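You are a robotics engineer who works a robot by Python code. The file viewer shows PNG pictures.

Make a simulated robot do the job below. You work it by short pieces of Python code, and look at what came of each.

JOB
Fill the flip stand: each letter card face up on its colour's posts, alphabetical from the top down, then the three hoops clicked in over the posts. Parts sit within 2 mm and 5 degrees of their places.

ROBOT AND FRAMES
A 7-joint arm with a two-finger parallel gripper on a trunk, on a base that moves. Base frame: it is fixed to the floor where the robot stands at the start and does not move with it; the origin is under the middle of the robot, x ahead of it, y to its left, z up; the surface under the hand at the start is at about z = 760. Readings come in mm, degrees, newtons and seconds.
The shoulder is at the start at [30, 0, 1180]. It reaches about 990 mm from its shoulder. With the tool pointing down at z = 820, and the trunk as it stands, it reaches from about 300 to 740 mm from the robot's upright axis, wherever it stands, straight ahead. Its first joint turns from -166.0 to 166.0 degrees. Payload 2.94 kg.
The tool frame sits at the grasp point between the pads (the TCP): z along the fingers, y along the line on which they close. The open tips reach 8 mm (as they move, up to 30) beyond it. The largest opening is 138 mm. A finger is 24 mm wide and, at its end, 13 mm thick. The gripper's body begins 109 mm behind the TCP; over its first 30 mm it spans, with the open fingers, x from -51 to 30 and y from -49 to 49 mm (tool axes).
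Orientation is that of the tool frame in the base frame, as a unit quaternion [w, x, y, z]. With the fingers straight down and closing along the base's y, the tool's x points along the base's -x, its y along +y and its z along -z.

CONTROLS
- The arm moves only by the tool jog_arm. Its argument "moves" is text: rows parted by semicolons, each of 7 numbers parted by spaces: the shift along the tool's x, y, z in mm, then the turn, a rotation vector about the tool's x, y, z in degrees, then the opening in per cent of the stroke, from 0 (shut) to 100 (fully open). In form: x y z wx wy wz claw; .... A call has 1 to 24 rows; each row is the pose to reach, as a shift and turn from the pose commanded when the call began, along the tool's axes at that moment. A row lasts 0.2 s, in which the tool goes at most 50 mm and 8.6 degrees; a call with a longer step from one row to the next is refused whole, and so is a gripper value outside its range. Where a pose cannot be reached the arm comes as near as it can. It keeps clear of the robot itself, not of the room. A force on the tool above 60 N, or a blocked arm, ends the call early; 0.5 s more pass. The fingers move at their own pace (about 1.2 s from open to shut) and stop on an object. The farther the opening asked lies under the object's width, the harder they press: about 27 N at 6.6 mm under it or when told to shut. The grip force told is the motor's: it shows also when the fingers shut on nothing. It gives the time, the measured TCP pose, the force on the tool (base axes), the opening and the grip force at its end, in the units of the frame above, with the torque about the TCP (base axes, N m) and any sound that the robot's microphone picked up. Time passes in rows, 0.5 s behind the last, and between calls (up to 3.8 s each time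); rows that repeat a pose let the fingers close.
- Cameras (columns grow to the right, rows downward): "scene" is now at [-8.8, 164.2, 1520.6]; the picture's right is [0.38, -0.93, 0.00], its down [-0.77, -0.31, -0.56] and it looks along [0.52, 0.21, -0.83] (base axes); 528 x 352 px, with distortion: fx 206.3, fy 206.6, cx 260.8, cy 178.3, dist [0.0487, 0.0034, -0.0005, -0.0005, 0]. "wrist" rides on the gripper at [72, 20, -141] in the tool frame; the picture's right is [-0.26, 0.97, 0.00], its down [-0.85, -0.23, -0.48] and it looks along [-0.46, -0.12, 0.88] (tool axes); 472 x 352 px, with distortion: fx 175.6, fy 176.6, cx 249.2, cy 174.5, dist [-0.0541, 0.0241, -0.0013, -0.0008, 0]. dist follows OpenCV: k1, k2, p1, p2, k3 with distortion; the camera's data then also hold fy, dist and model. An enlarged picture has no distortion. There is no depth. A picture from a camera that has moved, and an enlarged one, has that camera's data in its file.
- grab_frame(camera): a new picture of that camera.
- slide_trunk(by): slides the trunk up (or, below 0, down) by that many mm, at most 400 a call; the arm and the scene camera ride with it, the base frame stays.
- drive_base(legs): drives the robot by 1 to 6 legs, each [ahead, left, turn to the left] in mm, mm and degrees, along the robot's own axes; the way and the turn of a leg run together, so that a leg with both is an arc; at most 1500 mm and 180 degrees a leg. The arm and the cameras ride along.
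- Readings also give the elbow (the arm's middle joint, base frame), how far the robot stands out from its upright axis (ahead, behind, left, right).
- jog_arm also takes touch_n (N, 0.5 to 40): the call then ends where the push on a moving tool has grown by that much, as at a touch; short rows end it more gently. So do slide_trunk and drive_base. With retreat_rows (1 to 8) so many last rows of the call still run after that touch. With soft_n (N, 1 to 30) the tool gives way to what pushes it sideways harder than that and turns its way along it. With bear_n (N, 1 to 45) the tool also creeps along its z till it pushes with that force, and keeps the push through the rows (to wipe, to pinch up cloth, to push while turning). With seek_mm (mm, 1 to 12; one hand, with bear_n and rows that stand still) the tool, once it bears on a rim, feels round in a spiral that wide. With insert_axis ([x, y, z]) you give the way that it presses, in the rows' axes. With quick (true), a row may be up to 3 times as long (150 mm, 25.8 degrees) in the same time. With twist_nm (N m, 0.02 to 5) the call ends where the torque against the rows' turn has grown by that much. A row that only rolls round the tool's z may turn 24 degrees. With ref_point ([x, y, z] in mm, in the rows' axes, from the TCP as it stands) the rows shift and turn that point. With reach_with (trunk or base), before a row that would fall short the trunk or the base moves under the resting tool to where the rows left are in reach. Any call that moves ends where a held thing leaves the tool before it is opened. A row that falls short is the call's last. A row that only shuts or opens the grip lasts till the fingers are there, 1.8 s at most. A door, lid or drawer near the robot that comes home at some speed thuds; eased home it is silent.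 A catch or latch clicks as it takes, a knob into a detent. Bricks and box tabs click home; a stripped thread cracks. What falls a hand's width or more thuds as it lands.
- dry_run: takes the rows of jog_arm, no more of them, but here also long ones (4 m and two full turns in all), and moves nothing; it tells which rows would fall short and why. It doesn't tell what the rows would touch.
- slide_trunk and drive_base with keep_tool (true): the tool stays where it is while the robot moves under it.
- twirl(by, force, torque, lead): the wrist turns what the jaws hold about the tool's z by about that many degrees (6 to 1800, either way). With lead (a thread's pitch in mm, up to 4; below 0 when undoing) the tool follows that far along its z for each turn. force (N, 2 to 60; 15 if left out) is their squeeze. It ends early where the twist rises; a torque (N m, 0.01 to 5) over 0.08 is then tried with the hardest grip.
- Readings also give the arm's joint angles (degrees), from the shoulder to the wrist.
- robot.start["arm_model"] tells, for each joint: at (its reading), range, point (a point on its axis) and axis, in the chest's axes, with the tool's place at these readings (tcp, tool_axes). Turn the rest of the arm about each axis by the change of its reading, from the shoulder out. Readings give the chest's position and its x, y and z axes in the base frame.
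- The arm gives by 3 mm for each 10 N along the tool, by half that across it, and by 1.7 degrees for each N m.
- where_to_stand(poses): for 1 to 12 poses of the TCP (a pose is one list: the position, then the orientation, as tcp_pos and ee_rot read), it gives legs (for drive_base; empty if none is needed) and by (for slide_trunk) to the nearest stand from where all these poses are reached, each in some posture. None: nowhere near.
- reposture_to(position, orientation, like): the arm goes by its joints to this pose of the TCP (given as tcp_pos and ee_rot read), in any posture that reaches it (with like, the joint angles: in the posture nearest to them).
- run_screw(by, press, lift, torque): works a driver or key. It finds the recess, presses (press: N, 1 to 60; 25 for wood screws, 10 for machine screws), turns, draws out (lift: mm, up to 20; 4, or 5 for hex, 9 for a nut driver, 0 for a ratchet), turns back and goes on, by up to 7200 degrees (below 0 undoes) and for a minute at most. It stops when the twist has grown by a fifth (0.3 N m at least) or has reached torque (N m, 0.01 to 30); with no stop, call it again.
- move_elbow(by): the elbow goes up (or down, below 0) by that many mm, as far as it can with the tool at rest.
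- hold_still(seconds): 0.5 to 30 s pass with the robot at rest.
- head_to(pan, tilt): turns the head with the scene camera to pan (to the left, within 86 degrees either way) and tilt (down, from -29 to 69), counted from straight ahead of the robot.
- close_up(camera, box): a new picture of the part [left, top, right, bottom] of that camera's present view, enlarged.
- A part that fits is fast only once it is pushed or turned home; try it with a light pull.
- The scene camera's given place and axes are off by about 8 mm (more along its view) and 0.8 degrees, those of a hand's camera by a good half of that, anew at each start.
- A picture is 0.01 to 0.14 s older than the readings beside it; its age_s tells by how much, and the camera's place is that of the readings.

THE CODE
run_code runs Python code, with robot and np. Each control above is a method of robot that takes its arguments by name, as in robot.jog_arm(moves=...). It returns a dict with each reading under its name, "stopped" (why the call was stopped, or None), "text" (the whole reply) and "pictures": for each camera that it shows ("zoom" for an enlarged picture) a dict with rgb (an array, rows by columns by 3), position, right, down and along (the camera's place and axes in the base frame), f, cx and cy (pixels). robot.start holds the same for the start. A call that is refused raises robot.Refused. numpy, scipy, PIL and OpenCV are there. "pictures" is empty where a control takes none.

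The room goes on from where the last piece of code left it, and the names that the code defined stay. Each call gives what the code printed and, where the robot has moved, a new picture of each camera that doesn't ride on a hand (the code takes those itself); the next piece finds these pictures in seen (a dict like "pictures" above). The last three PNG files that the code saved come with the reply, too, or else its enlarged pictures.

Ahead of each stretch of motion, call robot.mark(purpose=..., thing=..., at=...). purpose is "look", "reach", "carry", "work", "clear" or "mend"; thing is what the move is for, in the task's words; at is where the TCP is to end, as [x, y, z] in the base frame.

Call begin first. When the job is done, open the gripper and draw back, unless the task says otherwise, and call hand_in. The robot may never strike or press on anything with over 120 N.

Request:
begin()

```text
The code runs in /workdir/runs/start0.
time: 0.0
tcp_pos: [430.5, -28.1, 1065.5]
ee_rot: [0.0, 0.0, 1.0, 0.0]
wrist_force: [1.0, -0.9, -0.4]
wrist_torque: [0.02, -0.01, 0.0]
width: 137.9
finger_force: 0.1
joint angles: [2.8, 11.5, -1.4, 116.4, 0.3, 52.1, -4.4]
elbow: [134.7, -5.8, 1527.4]
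trunk travel left (down, up): [-400.0, 54.0]
robot x, y, heading: [-1.9, 1.2, -0.0]
stands out: [483.0, 283.0, 283.0, 283.0]
chest position: [-0.3, -1.6, 1179.5]
chest axes: [[1.0, 0.0, 0.0], [0.0, 1.0, 0.0], [0.0, 0.0, 1.0]]
head pan, tilt: [22.3, 55.9]
at 0 s; pictures: scene
```

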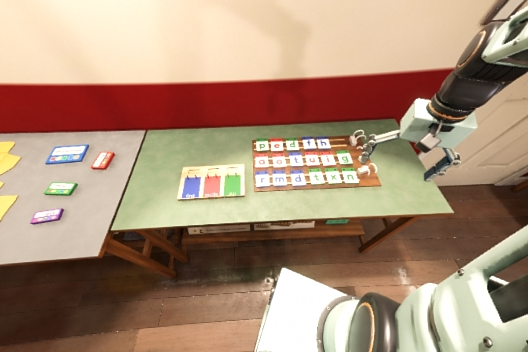

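```python
from PIL import Image
import cv2, json
print(robot.start.keys())
print(robot.start['arm_model'])
s=robot.start['pictures']['scene']
print({k:v for k,v in s.items() if k!='rgb'})
a=robot.close_up(camera='scene',box=[170,150,260,210])
b=robot.close_up(camera='scene',box=[245,125,335,200])
c=robot.close_up(camera='scene',box=[310,120,400,200])
for r in (a,b,c): print(r['text'], {k:(v if k!='rgb' else v.shape) for k,v in r['pictures']['zoom'].items()})
```

```text
dict_keys(['stopped', 'text', 'time', 'tcp_pos', 'ee_rot', 'wrist_force', 'wrist_torque', 'width', 'finger_force', 'joint angles', 'elbow', 'trunk travel left (down, up)', 'robot x, y, heading', 'stands out', 'chest position', 'chest axes', 'head pan, tilt', 'pictures', 'arm_model'])
{'at': [2.81, 11.49, -1.36, 116.37, 0.34, 52.14, -4.36], 'range': [[-164.0, 164.0], [-84.0, 118.0], [-147.0, 147.0], [2.0, 147.0], [-164.0, 164.0], [-115.0, 115.0], [-172.0, 172.0]], 'point': [[30.0, 0.0, -140.0], [30.0, 0.0, 0.0], [51.5, -1.1, 105.8], [135.1, -6.0, 346.0], [244.2, -14.1, 304.2], [431.6, -28.4, 158.2], [431.6, -28.4, 88.2]], 'axis': [[0.0, 0.0, -1.0], [0.0491, 0.9988, 0.0], [0.199, -0.0098, 0.9799], [0.0723, 0.9974, -0.0047], [0.7872, -0.06, -0.6137], [0.076, 0.9971, 0.0], [0.0001, 0.0, -1.0]], 'slides': [False, False, False, False, False, False, False], 'tcp': [431.6, -28.4, -113.8], 'tool_axes': [[-1.0, -0.0001, -0.0001], [-0.0001, 1.0, 0.0], [0.0001, 0.0, -1.0]]}
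{'position': array([  -8.8,  164.2, 1520.6]), 'right': array([ 0.3794, -0.9253,  0.    ]), 'down': array([-0.7661, -0.3141, -0.5607]), 'along': array([ 0.5188,  0.2127, -0.828 ]), 'f': 206.3, 'cx': 260.8, 'cy': 178.3, 'fy': 206.6, 'dist': array([ 0.0487,  0.0034, -0.0005, -0.0005,  0.    ]), 'model': 'radial', 'age_s': 0.029}
5.92 times; it has an f, cx and cy of its own {'position': array([  -8.8,  164.2, 1520.6]), 'right': array([ 0.3794, -0.9253,  0.    ]), 'down': array([-0.7661, -0.3141, -0.5607]), 'along': array([ 0.5188,  0.2127, -0.828 ]), 'f': 1220.7, 'cx': 532.2, 'cy': 167.0, 'age_s': 0.029, 'rgb': (354, 528, 3)}
4.74 times; it has an f, cx and cy of its own {'position': array([  -8.8,  164.2, 1520.6]), 'right': array([ 0.3794, -0.9253,  0.    ]), 'down': array([-0.7661, -0.3141, -0.5607]), 'along': array([ 0.5188,  0.2127, -0.828 ]), 'f': 977.8, 'cx': 126.5, 'cy': 251.3, 'age_s': 0.029, 'rgb': (354, 528, 3)}
4.46 times; it has an f, cx and cy of its own {'position': array([  -8.8,  164.2, 1520.6]), 'right': array([ 0.3794, -0.9253,  0.    ]), 'down': array([-0.7661, -0.3141, -0.5607]), 'along': array([ 0.5188,  0.2127, -0.828 ]), 'f': 920.0, 'cx': -149.0, 'cy': 257.8, 'age_s': 0.029, 'rgb': (354, 528, 3)}
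at 0 s; pictures: 002_zoom.png, 003_zoom.png, 004_zoom.png
```

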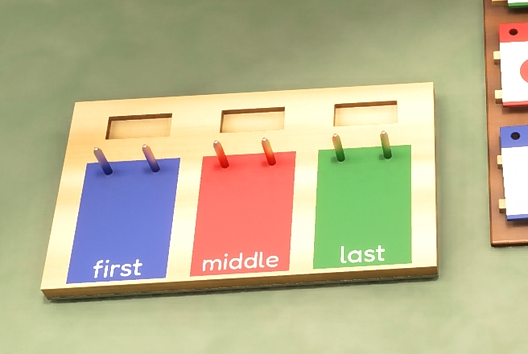

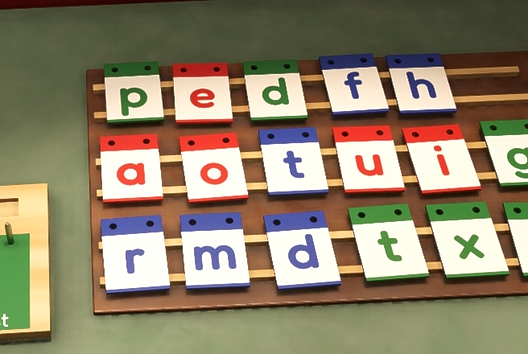

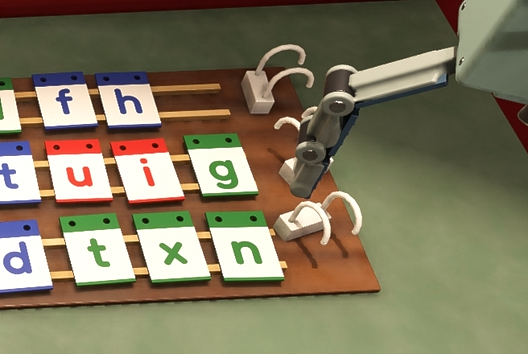

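```python
from scipy.spatial.transform import Rotation as Rot
def ray(p,u,v):
    if 'dist' in p and p.get('dist') is not None and np.any(p['dist']):
        K=np.array([[p['f'],0,p['cx']],[0,p.get('fy',p['f']),p['cy']],[0,0,1.]])
        x,y=cv2.undistortPoints(np.array([[[u,v]]],float),K,np.array(p['dist'],float))[0,0]
    else:
        x=(u-p['cx'])/p['f']; y=(v-p['cy'])/p.get('fy',p['f'])
    d=x*np.array(p['right'])+y*np.array(p['down'])+np.array(p['along'])
    return np.array(p['position'],float), d/np.linalg.norm(d)
def onz(p,u,v,z):
    o,d=ray(p,u,v); return o+d*(z-o[2])/d[2]
def proj(p,P):
    P=np.atleast_2d(np.array(P,float))-np.array(p['position'])
    c=np.stack([P@p['right'],P@p['down'],P@p['along']],1)
    K=np.array([[p['f'],0,p['cx']],[0,p.get('fy',p['f']),p['cy']],[0,0,1.]])
    d=np.array(p['dist'],float) if 'dist' in p else np.zeros(5)
    return cv2.projectPoints(c,np.zeros(3),np.zeros(3),K,d)[0][:,0]
def save(rgb,name,sc=1):
    im=Image.fromarray(rgb)
    if sc!=1: im=im.resize((int(im.width*sc),int(im.height*sc)),Image.BICUBIC)
    im.save(name)
A0,B0,C0=[r['pictures']['zoom'] for r in (a,b,c)]
for uv in [(76,102),(434,82),(438,267),(42,289)]: print(uv,onz(A0,*uv,772).round(1))
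for uv in [(87,70),(93,312)]: print(uv,onz(B0,*uv,765).round(1))
for uv in [(105,66),(158,63),(163,120),(107,124),(101,219),(161,216),(170,288),(106,292)]: print(uv,onz(B0,*uv,775).round(1))
d=robot.close_up(camera='scene',box=[340,125,390,185])
w=robot.grab_frame(camera='wrist')
print({k:(v if k!='rgb' else v.shape) for k,v in w['pictures']['wrist'].items()})
save(w['pictures']['wrist']['rgb'],'w.png',2)
save(d['pictures']['zoom']['rgb'],'d.png',2)
```

```text
(76, 102) [383.1 703.7 772. ]
(434, 82) [505.1 457.4 772. ]
(438, 267) [356.8 385.5 772. ]
(42, 289) [236.7 632.4 772. ]
(87, 70) [664.9 486.  765. ]
(93, 312) [392.5 361.2 765. ]
(105, 66) [668.5 466.4 775. ]
(158, 63) [693.9 416.2 775. ]
(163, 120) [621.  382.5 775. ]
(107, 124) [594.6 432.9 775. ]
(101, 219) [483.3 391.9 775. ]
(161, 216) [508.  340.9 775. ]
(170, 288) [436.4 304.5 775. ]
(106, 292) [410.7 356.  775. ]
{'position': array([ 360.1,   -9.2, 1206.9]), 'right': array([0.26  , 0.9656, 0.0014]), 'down': array([ 0.8492, -0.2294,  0.4757]), 'along': array([ 0.4596, -0.1225, -0.8797]), 'f': 175.6, 'cx': 249.2, 'cy': 174.5, 'fy': 176.6, 'dist': array([-0.0541,  0.0241, -0.0013, -0.0008,  0.    ]), 'model': 'radial', 'age_s': 0.018, 'rgb': (352, 472, 3)}
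at 0 s; pictures: w.png, d.png
```

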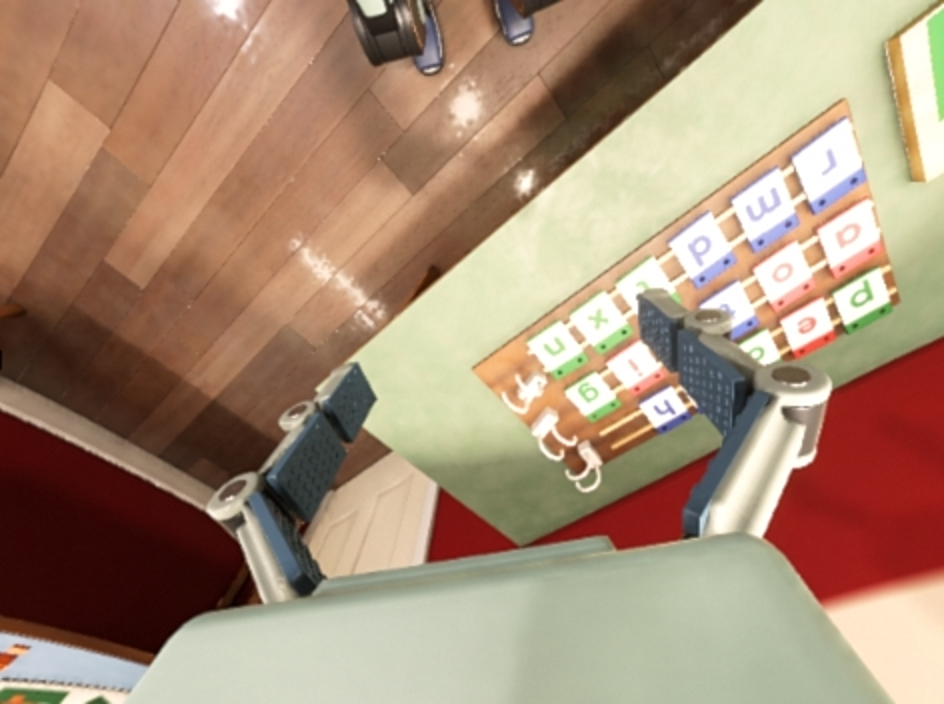

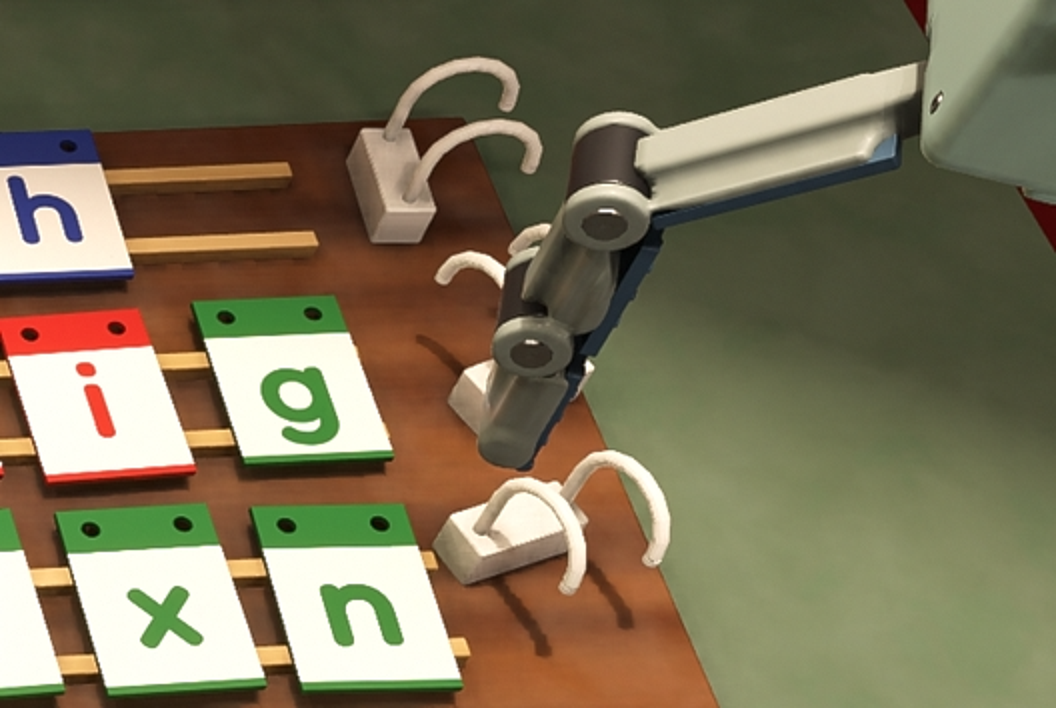

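```python
S0=robot.start['pictures']['scene']
e1=onz(S0,112,231,760); e2=onz(S0,453,212,760); print(e1,e2)
U=(e2-e1); U/=np.linalg.norm(U); V=np.cross([0,0,1],U); print(U,V,np.degrees(np.arctan2(V[1],V[0])))
uv=lambda P:np.array([P@U,P@V,P[2]]).round(1)
print('edge',uv(e1),uv(e2),uv(onz(S0,147,130,760)),uv(onz(S0,394,119,760)))
for q in [(76,102),(434,82),(438,267),(42,289)]: print('stand',uv(onz(A0,*q,772)))
for q in [(105,66),(158,63),(163,120),(107,124),(101,219),(161,216),(170,288),(106,292)]: print('card',uv(onz(B0,*q,775)))
D0=d['pictures']['zoom']
for q in [(195,85),(265,190),(258,265)]: print('hoop',uv(onz(D0,*q,780)))
e=robot.close_up(camera='scene',box=[90,190,460,352])
save(e['pictures']['zoom']['rgb'],'e.png',2)
f=robot.close_up(camera='wrist',box=[225,160,325,255])
save(f['pictures']['zoom']['rgb'],'f.png',2)
g=robot.close_up(camera='scene',box=[185,160,245,200])
save(g['pictures']['zoom']['rgb'],'g.png',2)
```

```text
[ 40.42066372 780.2548585  760.        ] [ 604.0147262 -387.7231897  760.       ]
[ 0.43458809 -0.90062933  0.        ] [ 0.90062933  0.43458809 -0.        ] 25.759086055563706
edge [-685.2  375.5  760. ] [611.7 375.5 760. ] [-690.4  914.   760. ] [616.7 917.2 760. ]
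stand [-467.3  650.8  772. ]
stand [-192.4  653.7  772. ]
stand [-192.2  488.9  772. ]
stand [-466.7  488.   772. ]
card [-129.6  804.8  775. ]
card [-73.3 805.8 775. ]
card [-74.6 725.5 775. ]
card [-131.5  723.6  775. ]
card [-142.9  605.5  775. ]
card [-86.2 605.6 775. ]
card [-84.6 525.3 775. ]
card [-142.2  524.6  775. ]
hoop [343.8 766.5 780. ]
hoop [363.5 652.  780. ]
hoop [333.6 581.1 780. ]
at 0 s; pictures: e.png, f.png, g.png
```

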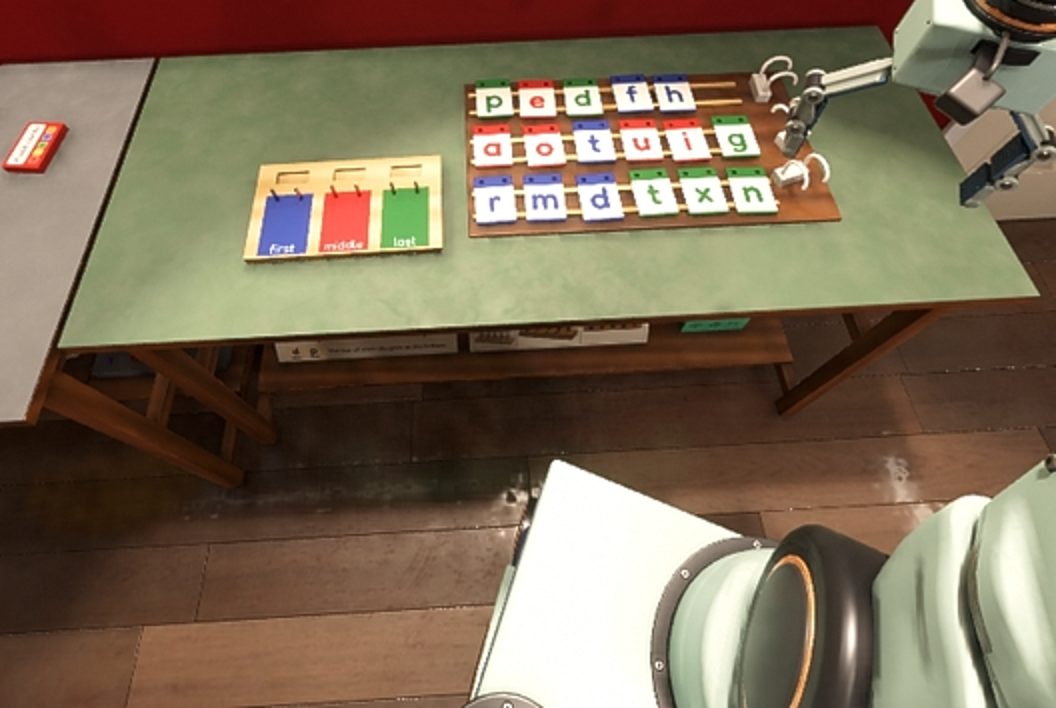

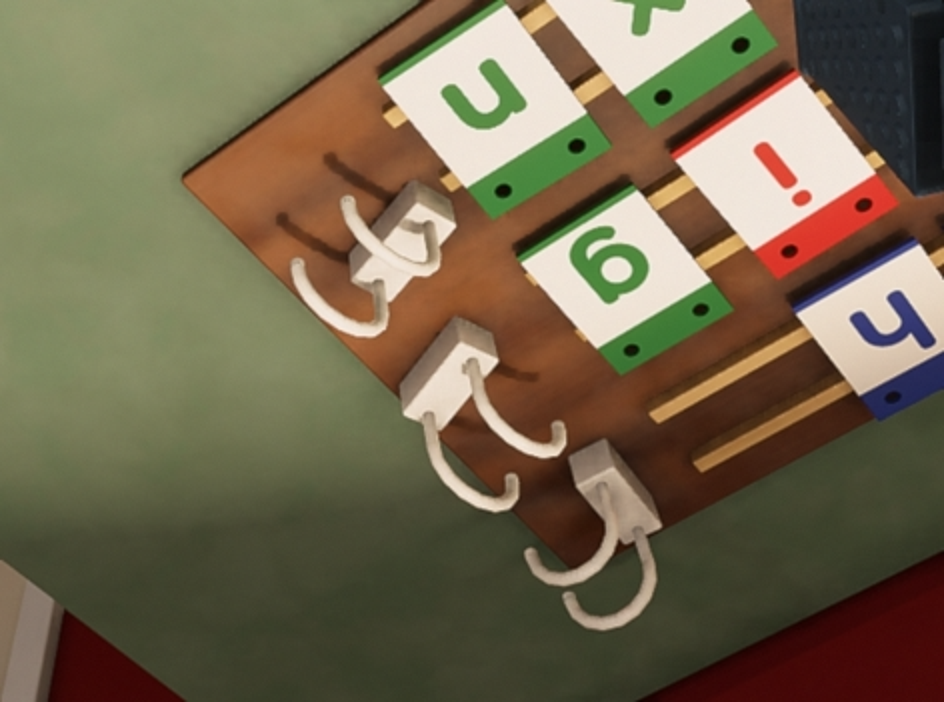

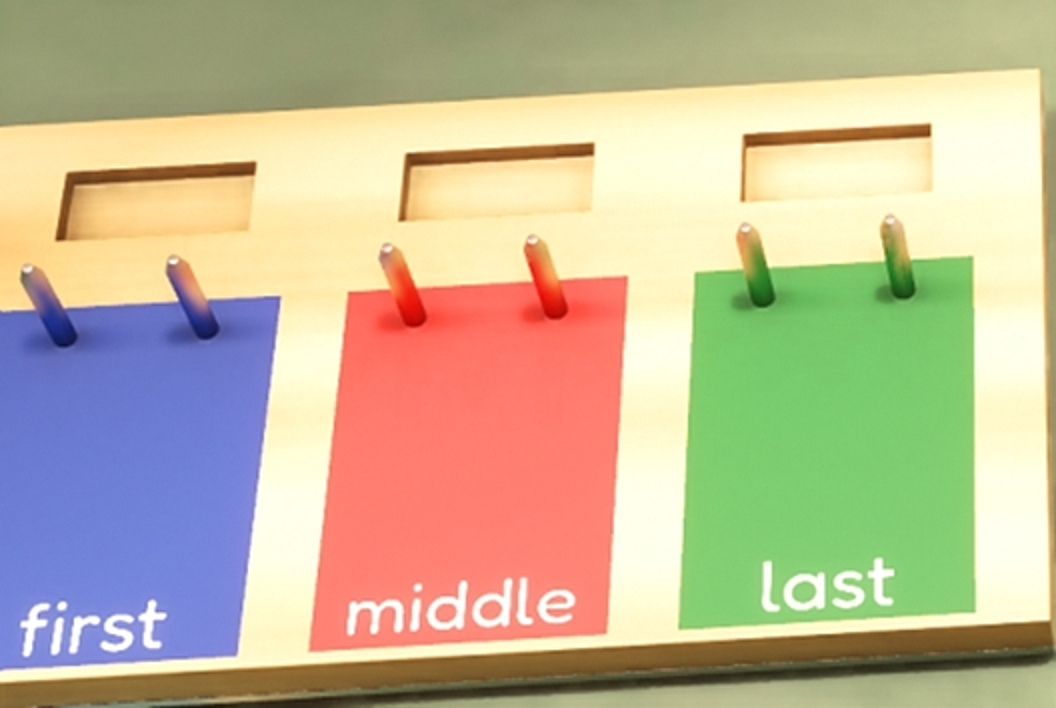

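```python
W0=w['pictures']['wrist']
f=robot.close_up(camera='wrist',box=[150,0,300,100])
save(f['pictures']['zoom']['rgb'],'f.png',2)
E0=e['pictures']['zoom']
for q in [(275/2,441/2),(783/2,413/2),(238/2,484/2)]: print('leg',uv(onz(E0,*q,0)))
for z in (150,250,350): print('shelf',uv(onz(E0,130,196,z)),uv(onz(E0,396,181,z)))
def Rdown(yaw):
    return Rot.from_euler('z',yaw,degrees=True)*Rot.from_quat([0,1,0,0])
def wq(R):
    q=R.as_quat(); return [float(q[3]),float(q[0]),float(q[1]),float(q[2])]
def fromq(q): return Rot.from_quat([q[1],q[2],q[3],q[0]])
XY=lambda u,v,z:(u*U+v*V+np.array([0,0,z]))
poses=[list(XY(*p))+wq(Rdown(26)) for p in [(-415,625,800),(-415,550,860),(-102,765,800),(344,770,800),(344,770,870),(333,580,800)]]
print(robot.where_to_stand(poses=[[float(x) for x in p] for p in poses])['text'])
```

```text
leg [-638.2  428.4    0. ]
leg [582.7 419.2   0. ]
leg [-709.8  339.3    0. ]
shelf [-637.7  499.3  150. ] [568.3 494.7 150. ]
shelf [-602.3  467.5  250. ] [515.7 463.3 250. ]
shelf [-566.8  435.7  350. ] [463.2 431.8 350. ]
legs: [[225.0, 0.0, 0.0]]
by: -100.0
at 0 s; pictures: scene, f.png
```

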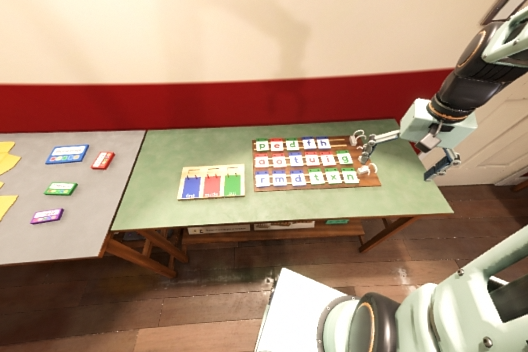

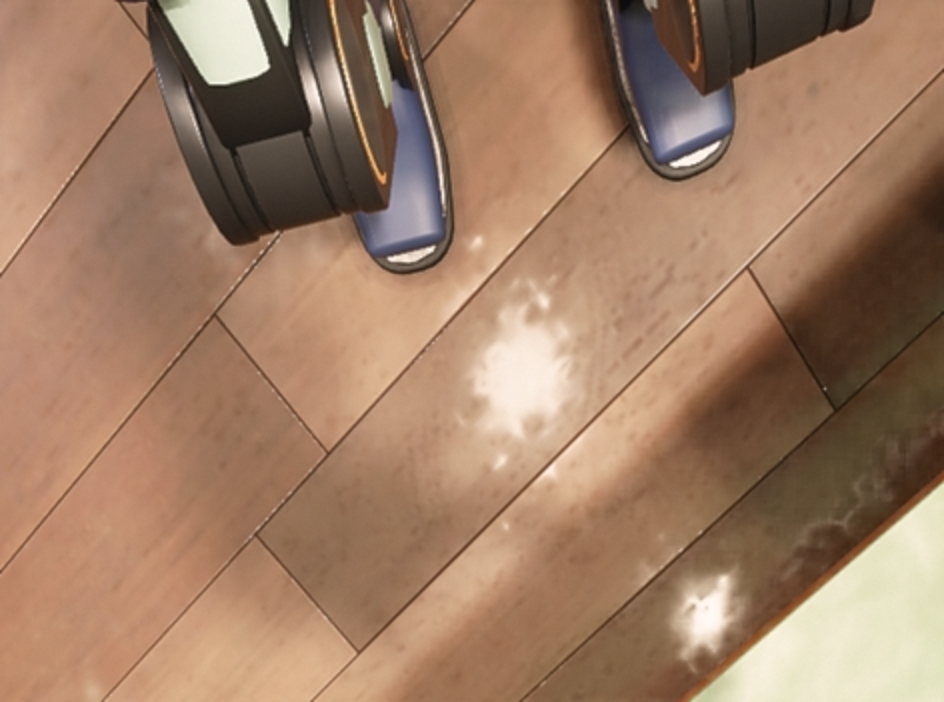

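```python
import time, pickle
STATE={'tcp':np.array(robot.start['tcp_pos']),'q':np.array(robot.start['ee_rot']),'w':robot.start['width']}
FULL={'wrist':(472,352),'scene':(528,352)}
def zoom_at(cam,full,P,zf=5.9):
    Wd,Hh=FULL[cam]
    c=proj(full,P)[0]; hw=Wd/zf/2; hh=Hh/zf/2
    cx=np.clip(c[0],hw,Wd-hw); cy=np.clip(c[1],hh,Hh-hh)
    r=robot.close_up(camera=cam,box=[float(round(cx-hw)),float(round(cy-hh)),float(round(cx+hw)),float(round(cy+hh))])
    return r['pictures']['zoom']
VIEWS={}
def view(name,cam,pts,zf=5.9):
    r=robot.grab_frame(camera=cam); full=r['pictures'][cam]
    v={'cam':cam,'full':full,'tiles':[zoom_at(cam,full,P,zf) for P in pts],'tcp':STATE['tcp'].copy(),'q':STATE['q'].copy(),'w':STATE['w']}
    VIEWS[name]=v; return v
t0=time.time()
v=view('w0','wrist',[XY(u_,v_,775) for u_,v_ in [(-100,565),(-30,565),(60,565),(200,565),(320,600),(-90,670),(30,670),(-90,765),(30,765),(200,700),(340,720),(-240,540)]])
print(time.time()-t0)
print(robot.grab_frame(camera='wrist').keys(), robot.grab_frame(camera='wrist')['text'])
save(v['tiles'][0]['rgb'],'a.png',2); save(v['tiles'][3]['rgb'],'b.png',2)
v=view('s0','scene',[XY(u_,v_,775) for u_,v_ in [(-400,570),(-260,570),(-40,600),(-40,740),(180,600),(180,740),(330,660)]])
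save(v['tiles'][2]['rgb'],'c.png',2)
```

```text
6.586568117141724
dict_keys(['stopped', 'text', 'taken', 'pictures']) taken
at 0 s; pictures: a.png, b.png, c.png
```

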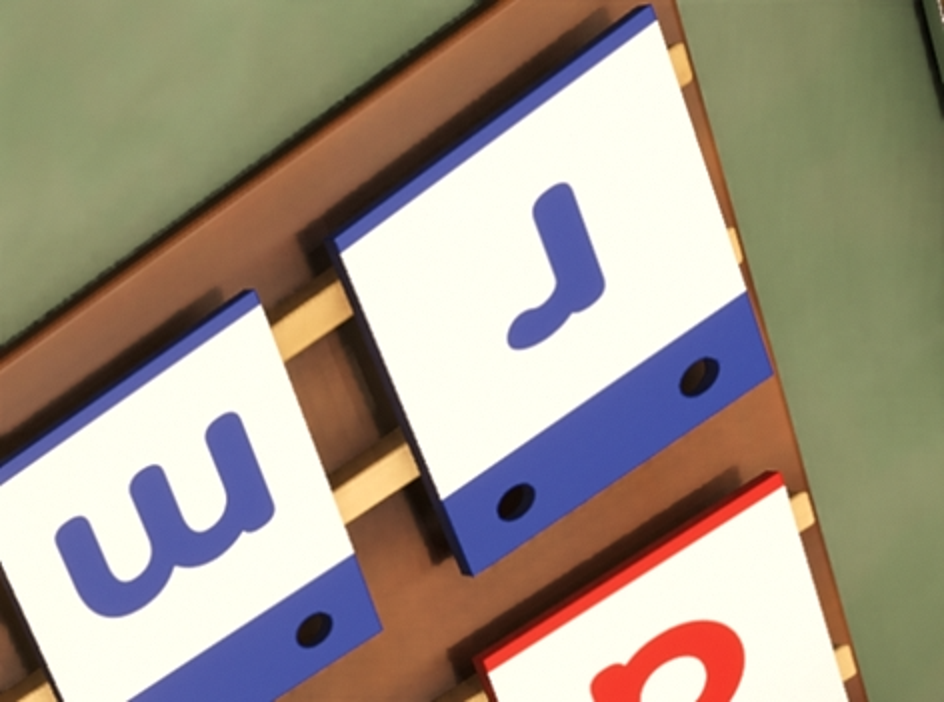

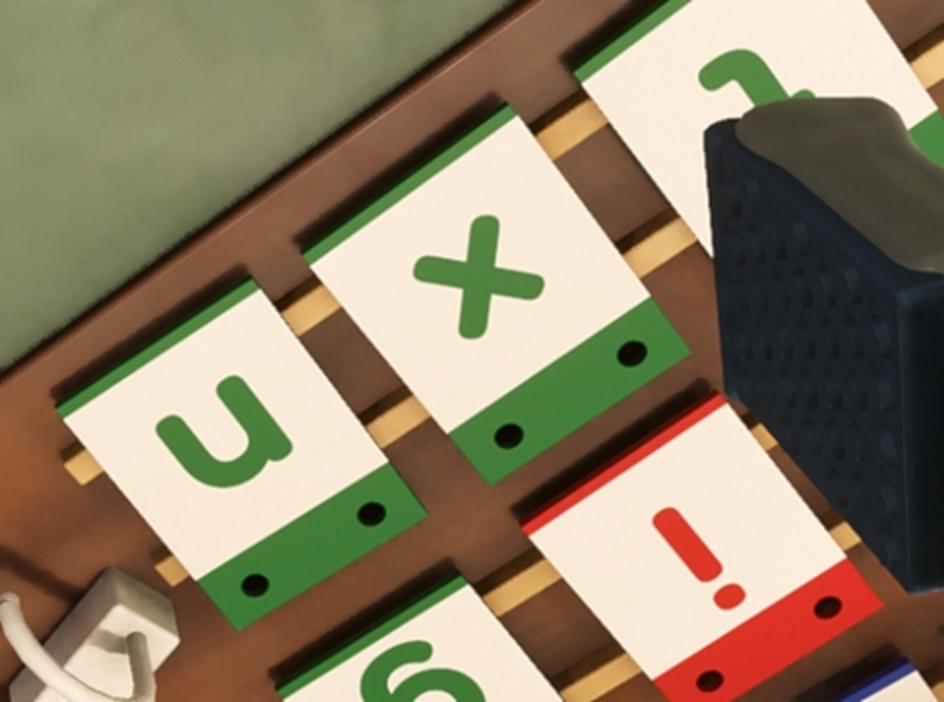

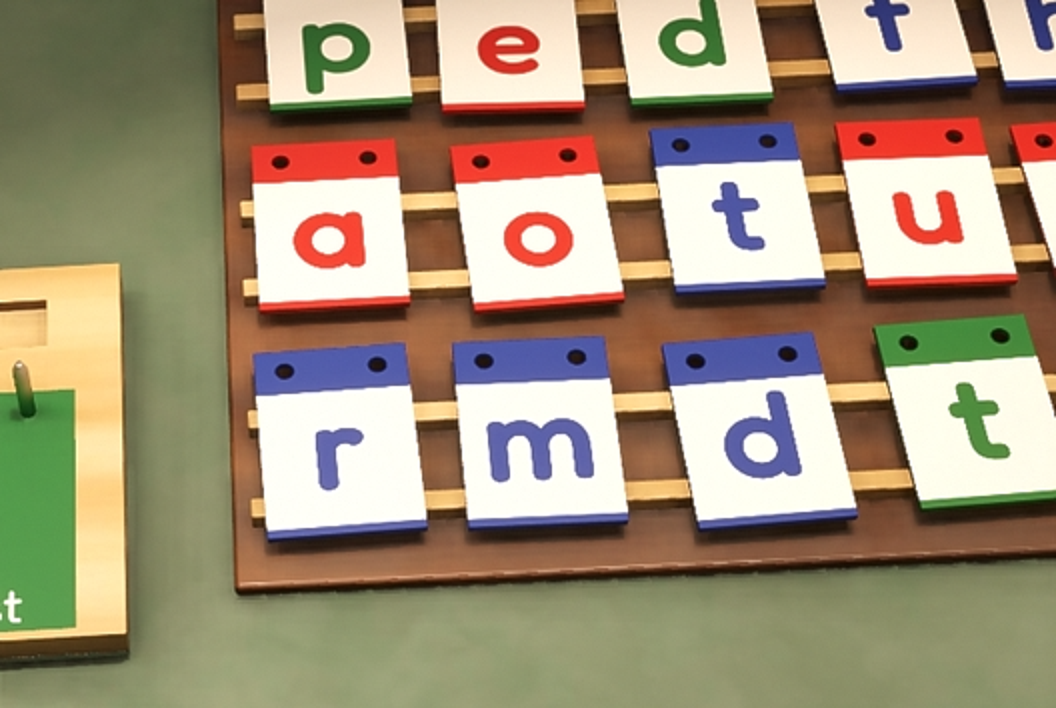

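```python
LOG=[]
def upd(r,show=True):
    STATE['tcp']=np.array(r['tcp_pos'],float); STATE['q']=np.array(r['ee_rot'],float); STATE['w']=r['width']; STATE['r']=r
    LOG.append({k:v for k,v in r.items() if k!='pictures'})
    if show: print(r['text'])
    return r
robot.mark(purpose='reach',thing='letter cards (step up to the table)',at=[525,171,1065])
r=upd(robot.drive_base(legs=[[125,-18,25.8]]))
```

```text
time: 1.8
tcp_pos: [522.9, 173.6, 1066.2]
ee_rot: [0.0, -0.225, 0.974, 0.0]
wrist_force: [0.7, 0.3, -0.1]
wrist_torque: [0.01, -0.02, 0.0]
width: 137.9
finger_force: 0.1
joint angles: [2.8, 11.5, -1.4, 116.4, 0.3, 52.2, -4.3]
elbow: [245.4, 65.5, 1526.8]
trunk travel left (down, up): [-400.0, 54.0]
robot x, y, heading: [121.6, 7.6, 25.9]
stands out: [482.0, 283.0, 283.0, 283.0]
chest position: [123.6, 10.3, 1179.9]
chest axes: [[0.8994, 0.4371, 0.0003], [-0.4371, 0.8994, 0.0001], [-0.0003, -0.0002, 1.0]]
head pan, tilt: [22.3, 55.9]
at 2 s; pictures: scene
```

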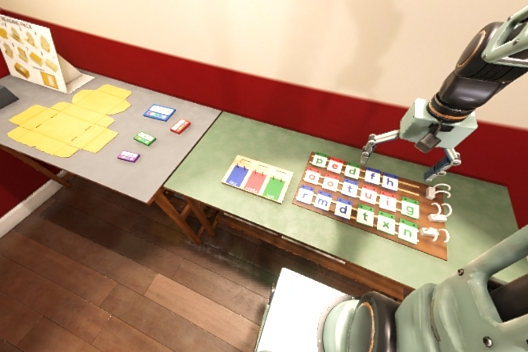

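```python
v=view('w1','wrist',[XY(u_,v_,775) for u_,v_ in [(-110,565),(-30,565),(50,565),(130,565),(210,565),(270,565),(340,590),(-100,670),(-20,670),(60,670),(140,670),(250,670),(350,670),(-70,765),(60,765),(180,765),(340,760),(-240,560),(-380,560)]])
save(v['full']['rgb'],'a.png',2)
save(v['tiles'][-2]['rgb'],'b.png',2)
v=view('s1','scene',[XY(u_,v_,775) for u_,v_ in [(-400,570),(-260,570),(-70,580),(-50,720),(80,580),(80,720),(220,580),(220,720),(350,590),(350,740)]])
save(v['tiles'][-2]['rgb'],'c.png',2)
```

```text
at 2 s; pictures: a.png, b.png, c.png
```

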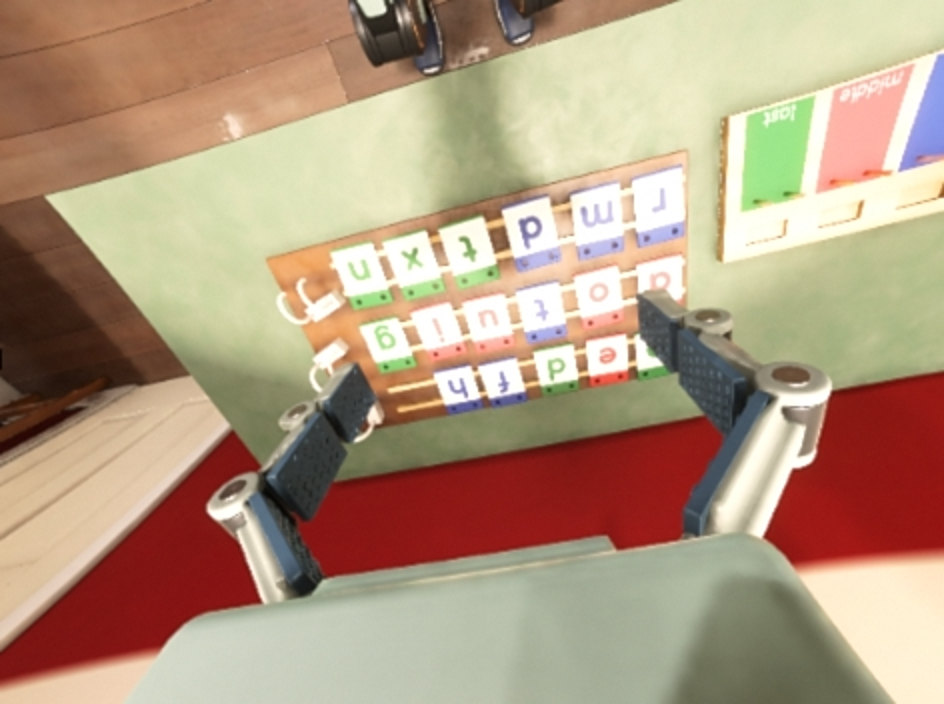

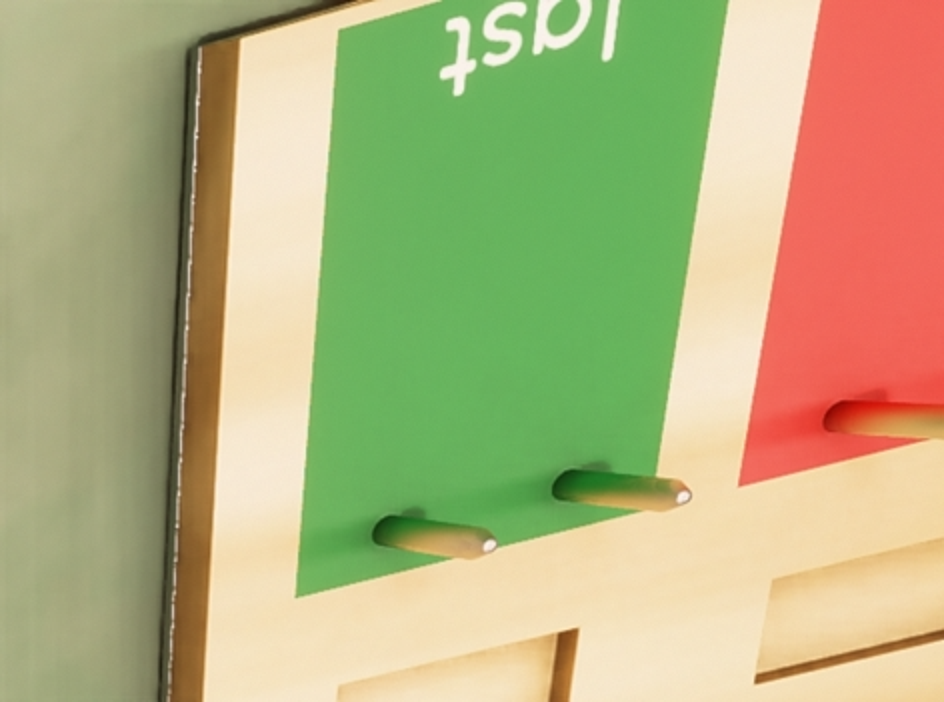

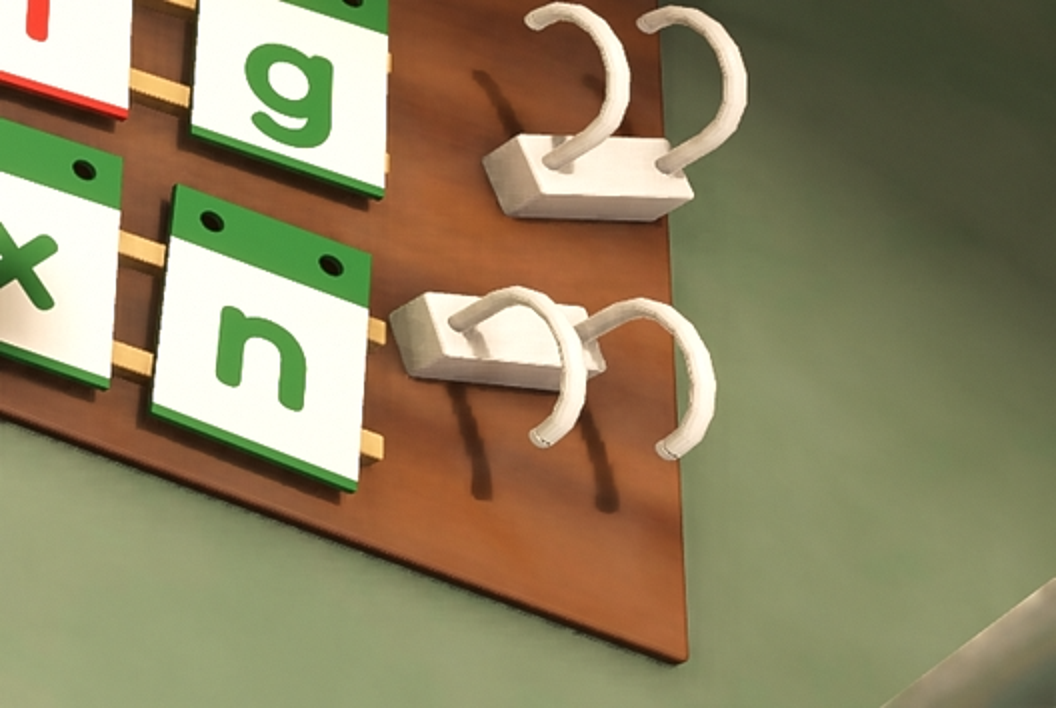

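```python
from scipy import ndimage as ndi
from scipy.optimize import least_squares
CARDS0={'Gp':(-102,765),'Re':(-27,760),'Gd':(48,760),'Bf':(133,763),'Bh':(205,761),
 'Ra':(-110,666),'Ro':(-32,662),'Bt':(48,668),'Ru':(123,666),'Ri':(193,665),'Gg':(272,665),
 'Br':(-114,565),'Bm':(-40,565),'Bd':(38,563),'Gt':(118,567),'Gx':(192,565),'Gn':(267,563)}
def whiteness(rgb):
    return rgb.astype(float).min(2)
def edge_pts(Wm,p0,p1,cen,n=40,rng=5,lo=0.06,hi=0.94):
    d=(p1-p0); L=np.linalg.norm(d); d=d/L; nn=np.array([-d[1],d[0]])
    if nn@(cen-p0)>0: nn=-nn
    s=np.arange(-rng,rng+.01,0.25); out=[]
    for t in np.linspace(lo,hi,n):
        c=p0+d*L*t; q=c[None]+s[:,None]*nn
        if q[:,0].min()<1 or q[:,1].min()<1 or q[:,0].max()>Wm.shape[1]-2 or q[:,1].max()>Wm.shape[0]-2: continue
        pr=ndi.map_coordinates(Wm,[q[:,1],q[:,0]],order=1)
        g=-np.gradient(ndi.gaussian_filter1d(pr,2))
        i=int(np.argmax(g))
        if i<4 or i>len(s)-5 or g[i]<2.5: continue
        a,b=max(0,i-7),min(len(s),i+8); ww=np.clip(g[a:b]-0.3*g[i],0,None)
        out.append(c+nn*(ww@s[a:b]/ww.sum()))
    return np.array(out)
def fitline(P,thr=0.5):
    best=None; rs=np.random.RandomState(0)
    for _ in range(100):
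        i,j=rs.choice(len(P),2,replace=False); d=P[j]-P[i]
        if np.linalg.norm(d)<1e-6: continue
        n=np.array([-d[1],d[0]])/np.linalg.norm(d); m=np.abs((P-P[i])@n)<thr
        if best is None or m.sum()>best.sum(): best=m
    Q=P[best]; c=Q.mean(0); n=np.linalg.svd(Q-c)[2][1]
    return np.array([n[0],n[1],-n@c]),best
def quads(p,minarea=1500):
    rgb=p['rgb']; Wm=whiteness(rgb); sat=(rgb.max(2).astype(float)-Wm)/np.maximum(rgb.max(2),1)
    m=(Wm>140)&(sat<0.22); m=ndi.binary_opening(m,iterations=2); lab,n=ndi.label(m); res=[]
    for k in range(1,n+1):
        mk=ndi.binary_fill_holes(lab==k)
        if mk.sum()<minarea or mk[:3].any() or mk[-3:].any() or mk[:,:3].any() or mk[:,-3:].any(): continue
        cnt=max(cv2.findContours(mk.astype(np.uint8),cv2.RETR_EXTERNAL,cv2.CHAIN_APPROX_NONE)[0],key=len)
        hull=cv2.convexHull(cnt); ap=cv2.approxPolyDP(hull,0.04*cv2.arcLength(hull,True),True)[:,0].astype(float)
        if len(ap)!=4 or mk.sum()/cv2.contourArea(hull)<0.95: continue
        cen=ap.mean(0); ok=True
        for it in range(2):
            Ls=[]
            for i in range(4):
                P=edge_pts(Wm,ap[i],ap[(i+1)%4],cen,rng=6 if it==0 else 3)
                if len(P)<20: ok=False;break
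                l,inl=fitline(P)
                if inl.sum()<(15 if it==0 else 27): ok=False;break
                Ls.append(l)
            if not ok: break
            ap=np.array([(lambda x:x[:2]/x[2])(np.cross(Ls[i-1],Ls[i])) for i in range(4)])
        if ok: res.append(ap)
    return res
def detect_cards(v,guess=CARDS0,z=775):
    out={}
    for p in v['tiles']:
        for ap in quads(p):
            P=np.array([uv(onz(p,*q,z)) for q in ap]); c=P.mean(0)
            nm=min(guess,key=lambda k:np.hypot(guess[k][0]-c[0],guess[k][1]-6-c[1]))
            if np.hypot(guess[nm][0]-c[0],guess[nm][1]-6-c[1])>30: continue
            D=P-c; order=[int(np.argmax(sx*D[:,0]+sy*D[:,1])) for sx,sy in [(-1,1),(1,1),(1,-1),(-1,-1)]]
            ap=ap[order]; nrm=(ap-[p['cx'],p['cy']])/p['f']
            out.setdefault(nm,[]).append(nrm)
    v['cards']={k:np.mean(x,0) for k,x in out.items()}
    v['spread']={k:np.ptp(x,axis=0).max()*1000 for k,x in out.items() if len(x)>1}
    return v['cards']
def nray(p,n):
    d=n[0]*np.array(p['right'])+n[1]*np.array(p['down'])+np.array(p['along']); return np.array(p['position'],float),d
def nonz(p,n,z):
    o,d=nray(p,n); return o+d*(z-o[2])/d[2]
for k,v in VIEWS.items():
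    detect_cards(v); print(k,{a:round(b,2) for a,b in v['spread'].items()})
    for nm,n in v['cards'].items():
        P=np.array([nonz(v['full'],x,775) for x in n]); 
        print('  ',nm,uv(P.mean(0))[:2],np.linalg.norm(P-np.roll(P,-1,0),axis=1).round(1))
```

```text
w0 {'Ri': np.float64(0.36), 'Re': np.float64(0.11)}
   Br [-113.7  560.3] [56.3 57.7 56.2 57.6]
   Bm [-42.1 558.3] [56.3 57.6 56.2 57.6]
   Bd [ 36.6 552.7] [56.2 57.6 56.2 57.6]
   Gx [186.4 551.7] [56.1 57.5 56.1 57.5]
   Gn [255.7 546.9] [56.1 57.5 56.1 57.5]
   Ri [187.1 645.9] [56.2 57.6 56.2 57.6]
   Gg [263.  647.3] [56.1 57.6 56.1 57.5]
   Ra [-110.   659.4] [56.3 57.7 56.3 57.7]
   Gp [-100.4  757.5] [56.2 57.7 56.3 57.7]
   Re [-31.5 750.6] [56.3 57.7 56.3 57.7]
s0 {'Ra': np.float64(0.18), 'Br': np.float64(0.15), 'Ru': np.float64(0.11), 'Bt': np.float64(0.11), 'Ro': np.float64(0.07), 'Bd': np.float64(0.05), 'Bf': np.float64(0.04), 'Gd': np.float64(0.1), 'Ri': np.float64(0.07), 'Gx': np.float64(0.04), 'Gn': np.float64(0.13)}
   Ra [-111.4  658.9] [57.7 59.  57.6 58.9]
   Br [-114.2  557.5] [57.7 59.  57.6 59. ]
   Ru [122.3 656.2] [58.2 59.4 58.1 59.2]
   Bt [ 48.2 657.9] [58.  59.1 57.9 59.3]
   Ro [-30.8 654.9] [57.8 59.1 57.8 59. ]
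   Bd [ 40.1 552.8] [57.9 59.2 58.  59.1]
   Bm [-40.8 556.9] [57.7 59.  57.7 59. ]
   Bf [127.4 756.9] [58.2 59.5 58.2 59.4]
   Gd [ 43.9 753.5] [57.9 59.2 58.  59.2]
   Re [-31.8 754.1] [57.6 59.2 57.9 59.1]
   Ri [194.6 652. ] [58.4 59.4 58.4 59.3]
   Gx [194.9 554.9] [58.3 59.3 58.3 59.2]
   Gn [266.9 551.5] [58.4 59.4 58.5 59.3]
   Gt [121.3 556.3] [58.1 59.2 58.1 59.1]
w1 {'Gn': np.float64(0.36), 'Ro': np.float64(0.26), 'Bt': np.float64(0.47), 'Ru': np.float64(0.4), 'Ri': np.float64(0.25), 'Gg': np.float64(0.55)}
   Br [-114.7  560.7] [56.  57.3 56.  57.3]
   Gn [253.1 546.5] [55.9 57.2 55.9 57.2]
   Ro [-32.5 653.4] [55.8 57.2 55.9 57.2]
   Bt [ 44.  654.5] [55.9 57.3 55.9 57.3]
   Ru [115.6 651.1] [55.9 57.3 55.9 57.3]
   Ri [185.1 645.2] [55.9 57.2 55.9 57.2]
   Gg [260.6 646.5] [56.1 57.3 56.  57.3]
   Re [-32.2 749.7] [55.9 57.2 56.  57.2]
   Gd [ 41.  747.3] [55.9 57.3 56.  57.3]
   Bf [121.7 748.3] [55.9 57.3 55.9 57.4]
   Bh [188.8 743.3] [55.9 57.3 55.9 57.3]
s1 {'Br': np.float64(0.13), 'Ra': np.float64(0.07), 'Ro': np.float64(0.08), 'Bt': np.float64(0.09), 'Ru': np.float64(0.09), 'Ri': np.float64(0.09), 'Gg': np.float64(0.15), 'Gn': np.float64(0.06)}
   Br [-112.   562.8] [57.7 59.4 57.8 59.3]
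   Ra [-109.2  665. ] [57.8 59.4 57.7 59.4]
   Ro [-28.3 660.8] [57.9 59.5 57.9 59.4]
   Bt [ 50.8 663.6] [58.  59.7 57.9 59.6]
   Gp [-100.2  766.5] [57.8 59.5 57.8 59.5]
   Re [-29.3 760.9] [57.8 59.6 58.  59.5]
   Ru [125.1 661.7] [58.2 59.7 58.1 59.6]
   Ri [197.5 657.3] [58.4 59.7 58.3 59.7]
   Gg [276.4 660.4] [58.6 59.8 58.5 59.8]
   Gn [269.5 556. ] [58.4 59.7 58.4 59.6]
at 2 s; pictures: none, as the robot has not moved
```

```python
def camRT(p):
    M=np.stack([p['right'],p['down'],p['along']],1).astype(float)
    u_,s_,vt=np.linalg.svd(M); return u_@vt,np.array(p['position'],float)
CAL={'wrist':np.zeros(6),'scene':np.zeros(6)}
def truecam(p,cal):
    R,t=camRT(p); return R@Rot.from_rotvec(np.radians(cal[3:])).as_matrix(), t+R@cal[:3]
def cardpts(x,y,yaw,z,wd,ht):
    # card frame: a = right (as read), b = up (towards holes); yaw = heading of b
    b=np.array([np.cos(np.radians(yaw)),np.sin(np.radians(yaw)),0]); a=np.array([b[1],-b[0],0])
    c=np.array([x,y,z]); return np.array([c+a*sx*wd/2+b*sy*ht/2 for sx,sy in [(-1,1),(1,1),(1,-1),(-1,-1)]])
def BA(names,freef=False,verbose=True,sp=0.3,sr=0.05):
    cn=sorted({k for n in names for k in VIEWS[n]['cards']})
    x0=np.r_[np.zeros(12),775,56,57.5,0,0,np.zeros(6*len(names)),np.array([list(XY(CARDS0[k][0],CARDS0[k][1]-8,0)[:2])+[26] for k in cn]).ravel()]
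    def unpack(x):
        return {'wrist':x[:6],'scene':x[6:12]},x[12],x[13],x[14],{'wrist':x[15],'scene':x[16]},x[17:17+6*len(names)].reshape(-1,6),x[17+6*len(names):].reshape(-1,3)
    def res(x,ret=False):
        cal,z,wd,ht,ff,dv,cp=unpack(x); out=[]; per={}
        for i,n in enumerate(names):
            v=VIEWS[n]; R,t=truecam(v['full'],cal[v['cam']]+dv[i]); o=[]
            for k,nr in v['cards'].items():
                P=(cardpts(*cp[cn.index(k)],z,wd,ht)-t)@R
                o.append(((P[:,:2]/P[:,2:])*(1+ff[v['cam']])-nr).ravel()/0.0003)
            o=np.concatenate(o); out.append(o); per[n]=o
        if ret: return per
        out+=[cal['wrist']/[3,3,5,.4,.4,.4],cal['scene']/[6,6,10,.7,.7,.7],(dv/[sp,sp,sp,sr,sr,sr]).ravel(),np.array([ff['wrist'],ff['scene']])/(0.01 if freef else 1e-5)]
        return np.concatenate(out)
    so=least_squares(res,x0,loss='soft_l1',f_scale=2,x_scale='jac'); cal,z,wd,ht,ff,dv,cp=unpack(so.x)
    sd=np.sqrt(np.diag(np.linalg.inv(so.jac.T@so.jac)))
    if verbose:
        print('cost',so.cost,'wrist',cal['wrist'].round(2),sd[:6].round(2),'\nscene',cal['scene'].round(2),sd[6:12].round(2),'\nz,w,h',z,wd,ht,sd[12:15].round(2),ff)
        for n,d_,o in zip(names,dv,res(so.x,True).values()): print(n,d_.round(2),'rms',np.sqrt((o**2).mean()).round(2))
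    return dict(cal=cal,z=z,wd=wd,ht=ht,ff=ff,dv=dict(zip(names,dv)),cards=dict(zip(cn,cp)))
B=BA(['w0','s0','w1','s1']); B2=BA(['w0','s0','w1','s1'],freef=True)
for k,c_ in B['cards'].items(): print(k,uv(np.r_[c_[:2],0])[:2],round(c_[2],1))
```

```text
cost 16.732672448729375 wrist [-1.07  0.38 -1.65  0.01  0.02 -0.22] [2.38 2.74 4.69 0.06 0.15 0.25] 
scene [ 3.26 -1.54 14.54 -0.17 -0.37  0.84] [1.32 2.33 3.65 0.06 0.17 0.24] 
z,w,h 769.4012202156044 56.95922463926696 58.31340429077102 [6.71 0.49 0.5 ] {'wrist': np.float64(-4.065907094487885e-08), 'scene': np.float64(3.030714554154385e-08)}
w0 [-0.14 -0.35  0.37  0.02 -0.07  0.04] rms 0.2
s0 [-0.02 -0.1   0.11  0.03 -0.01 -0.  ] rms 0.2
w1 [ 0.13  0.36 -0.37 -0.02  0.08 -0.05] rms 0.28
s1 [ 0.03  0.1  -0.1  -0.03  0.01  0.01] rms 0.16
cost 15.808092763486947 wrist [-0.88  0.38 -1.4   0.09 -0.01 -0.22] [2.38 2.74 4.67 0.1  0.15 0.25] 
scene [ 3.21 -1.64 13.01 -0.18 -0.36  0.87] [1.31 2.47 4.1  0.08 0.17 0.24] 
z,w,h 771.199020383036 56.808647908359525 58.13392217910888 [6.82 0.5  0.52] {'wrist': np.float64(-0.0030735425565424877), 'scene': np.float64(0.0019652240047561883)}
w0 [-0.14 -0.26  0.3   0.02 -0.08  0.04] rms 0.19
s0 [-0.04 -0.12  0.03  0.03 -0.01 -0.  ] rms 0.21
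w1 [ 0.13  0.26 -0.31 -0.02  0.08 -0.04] rms 0.27
s1 [ 0.05  0.11 -0.02 -0.03  0.01  0.01] rms 0.17
Bd [ 35.4 553.6] 26.8
Bf [122.8 753. ] 25.9
Bh [191.2 748.3] 24.1
Bm [-44.3 559. ] 24.3
Br [-116.8  560.8] 26.4
Bt [ 44.2 657.1] 24.6
Gd [ 40.7 751.5] 24.3
Gg [264.8 650.1] 24.4
Gn [257.7 548.3] 22.6
Gp [-103.6  760.3] 25.2
Gt [115.2 555.6] 26.6
Gx [187.3 553. ] 25.4
Ra [-113.3  661.1] 24.9
Re [-33.9 753.6] 22.8
Ri [187.8 648.4] 26.5
Ro [-33.6 655.6] 26.7
Ru [117. 654.] 23.7
at 2 s; pictures: none, as the robot has not moved
```

```python
def fixcam(p,cal):
    R,t=truecam(p,cal); q=dict(p); q['position']=t; q['right'],q['down'],q['along']=R[:,0],R[:,1],R[:,2]; return q
def ortho(v,cal,org,ax,ay,w,h,res=0.25,usefull=True):
    # image right = ax, image up = ay, centred on org
    xs=np.arange(-w/2,w/2,res); ys=np.arange(h/2,-h/2,-res); X,Y=np.meshgrid(xs,ys)
    P=(np.array(org)[None,None]+X[...,None]*np.array(ax)+Y[...,None]*np.array(ay)).reshape(-1,3)
    out=np.zeros(X.shape+(3,),np.uint8)
    for p in ([v['full']] if usefull else [])+v['tiles']:
        q=fixcam(p,cal); c=(P-q['position'])@np.stack([q['right'],q['down'],q['along']],1); n=c[:,:2]/c[:,2:]
        if 'dist' in p:
            k=p['dist']; r2=(n**2).sum(1); x,y=n[:,0],n[:,1]; s=1+k[0]*r2+k[1]*r2**2
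            n=np.stack([x*s+2*k[2]*x*y+k[3]*(r2+2*x*x),y*s+k[2]*(r2+2*y*y)+2*k[3]*x*y],1)
        mx=(n[:,0]*p['f']+p['cx']).reshape(X.shape).astype(np.float32); my=(n[:,1]*p.get('fy',p['f'])+p['cy']).reshape(X.shape).astype(np.float32)
        im=cv2.remap(p['rgb'],mx,my,cv2.INTER_CUBIC); m=(mx>1)&(my>1)&(mx<p['rgb'].shape[1]-2)&(my<p['rgb'].shape[0]-2)&(c[:,2].reshape(X.shape)>0)
        out[m]=im[m]
    return out
def grid(im,w,h,res,step=10,c0=(0,0),lab=2):
    im=im.copy(); ov=im.copy()
    for x in np.arange(np.ceil((c0[0]-w/2)/step)*step,c0[0]+w/2,step):
        px=int(round((x-c0[0]+w/2)/res)); cv2.line(ov,(px,0),(px,im.shape[0]),(0,255,255),1)
        if round(x/step)%lab==0: cv2.putText(im,'%d'%x,(px+1,11),0,0.38,(255,255,0),1); cv2.putText(ov,'%d'%x,(px+1,11),0,0.38,(255,255,0),1)
    for y in np.arange(np.ceil((c0[1]-h/2)/step)*step,c0[1]+h/2,step):
        py=int(round((c0[1]+h/2-y)/res)); cv2.line(ov,(0,py),(im.shape[1],py),(0,255,255),1)
        if round(y/step)%lab==0: cv2.putText(im,'%d'%y,(1,py-2),0,0.38,(255,255,0),1); cv2.putText(ov,'%d'%y,(1,py-2),0,0.38,(255,255,0),1)
    return cv2.addWeighted(im,0.7,ov,0.3,0)
for n,fn in (('w1','a.png'),('s1','b.png')):
    v=VIEWS[n]; im=ortho(v,B['cal'][v['cam']]+B['dv'][n],XY(120,665,B['z']),U,V,580,340,0.45)
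    save(grid(im,580,340,0.45,20,(120,665)),fn)
```

```text
at 2 s; pictures: a.png, b.png
```

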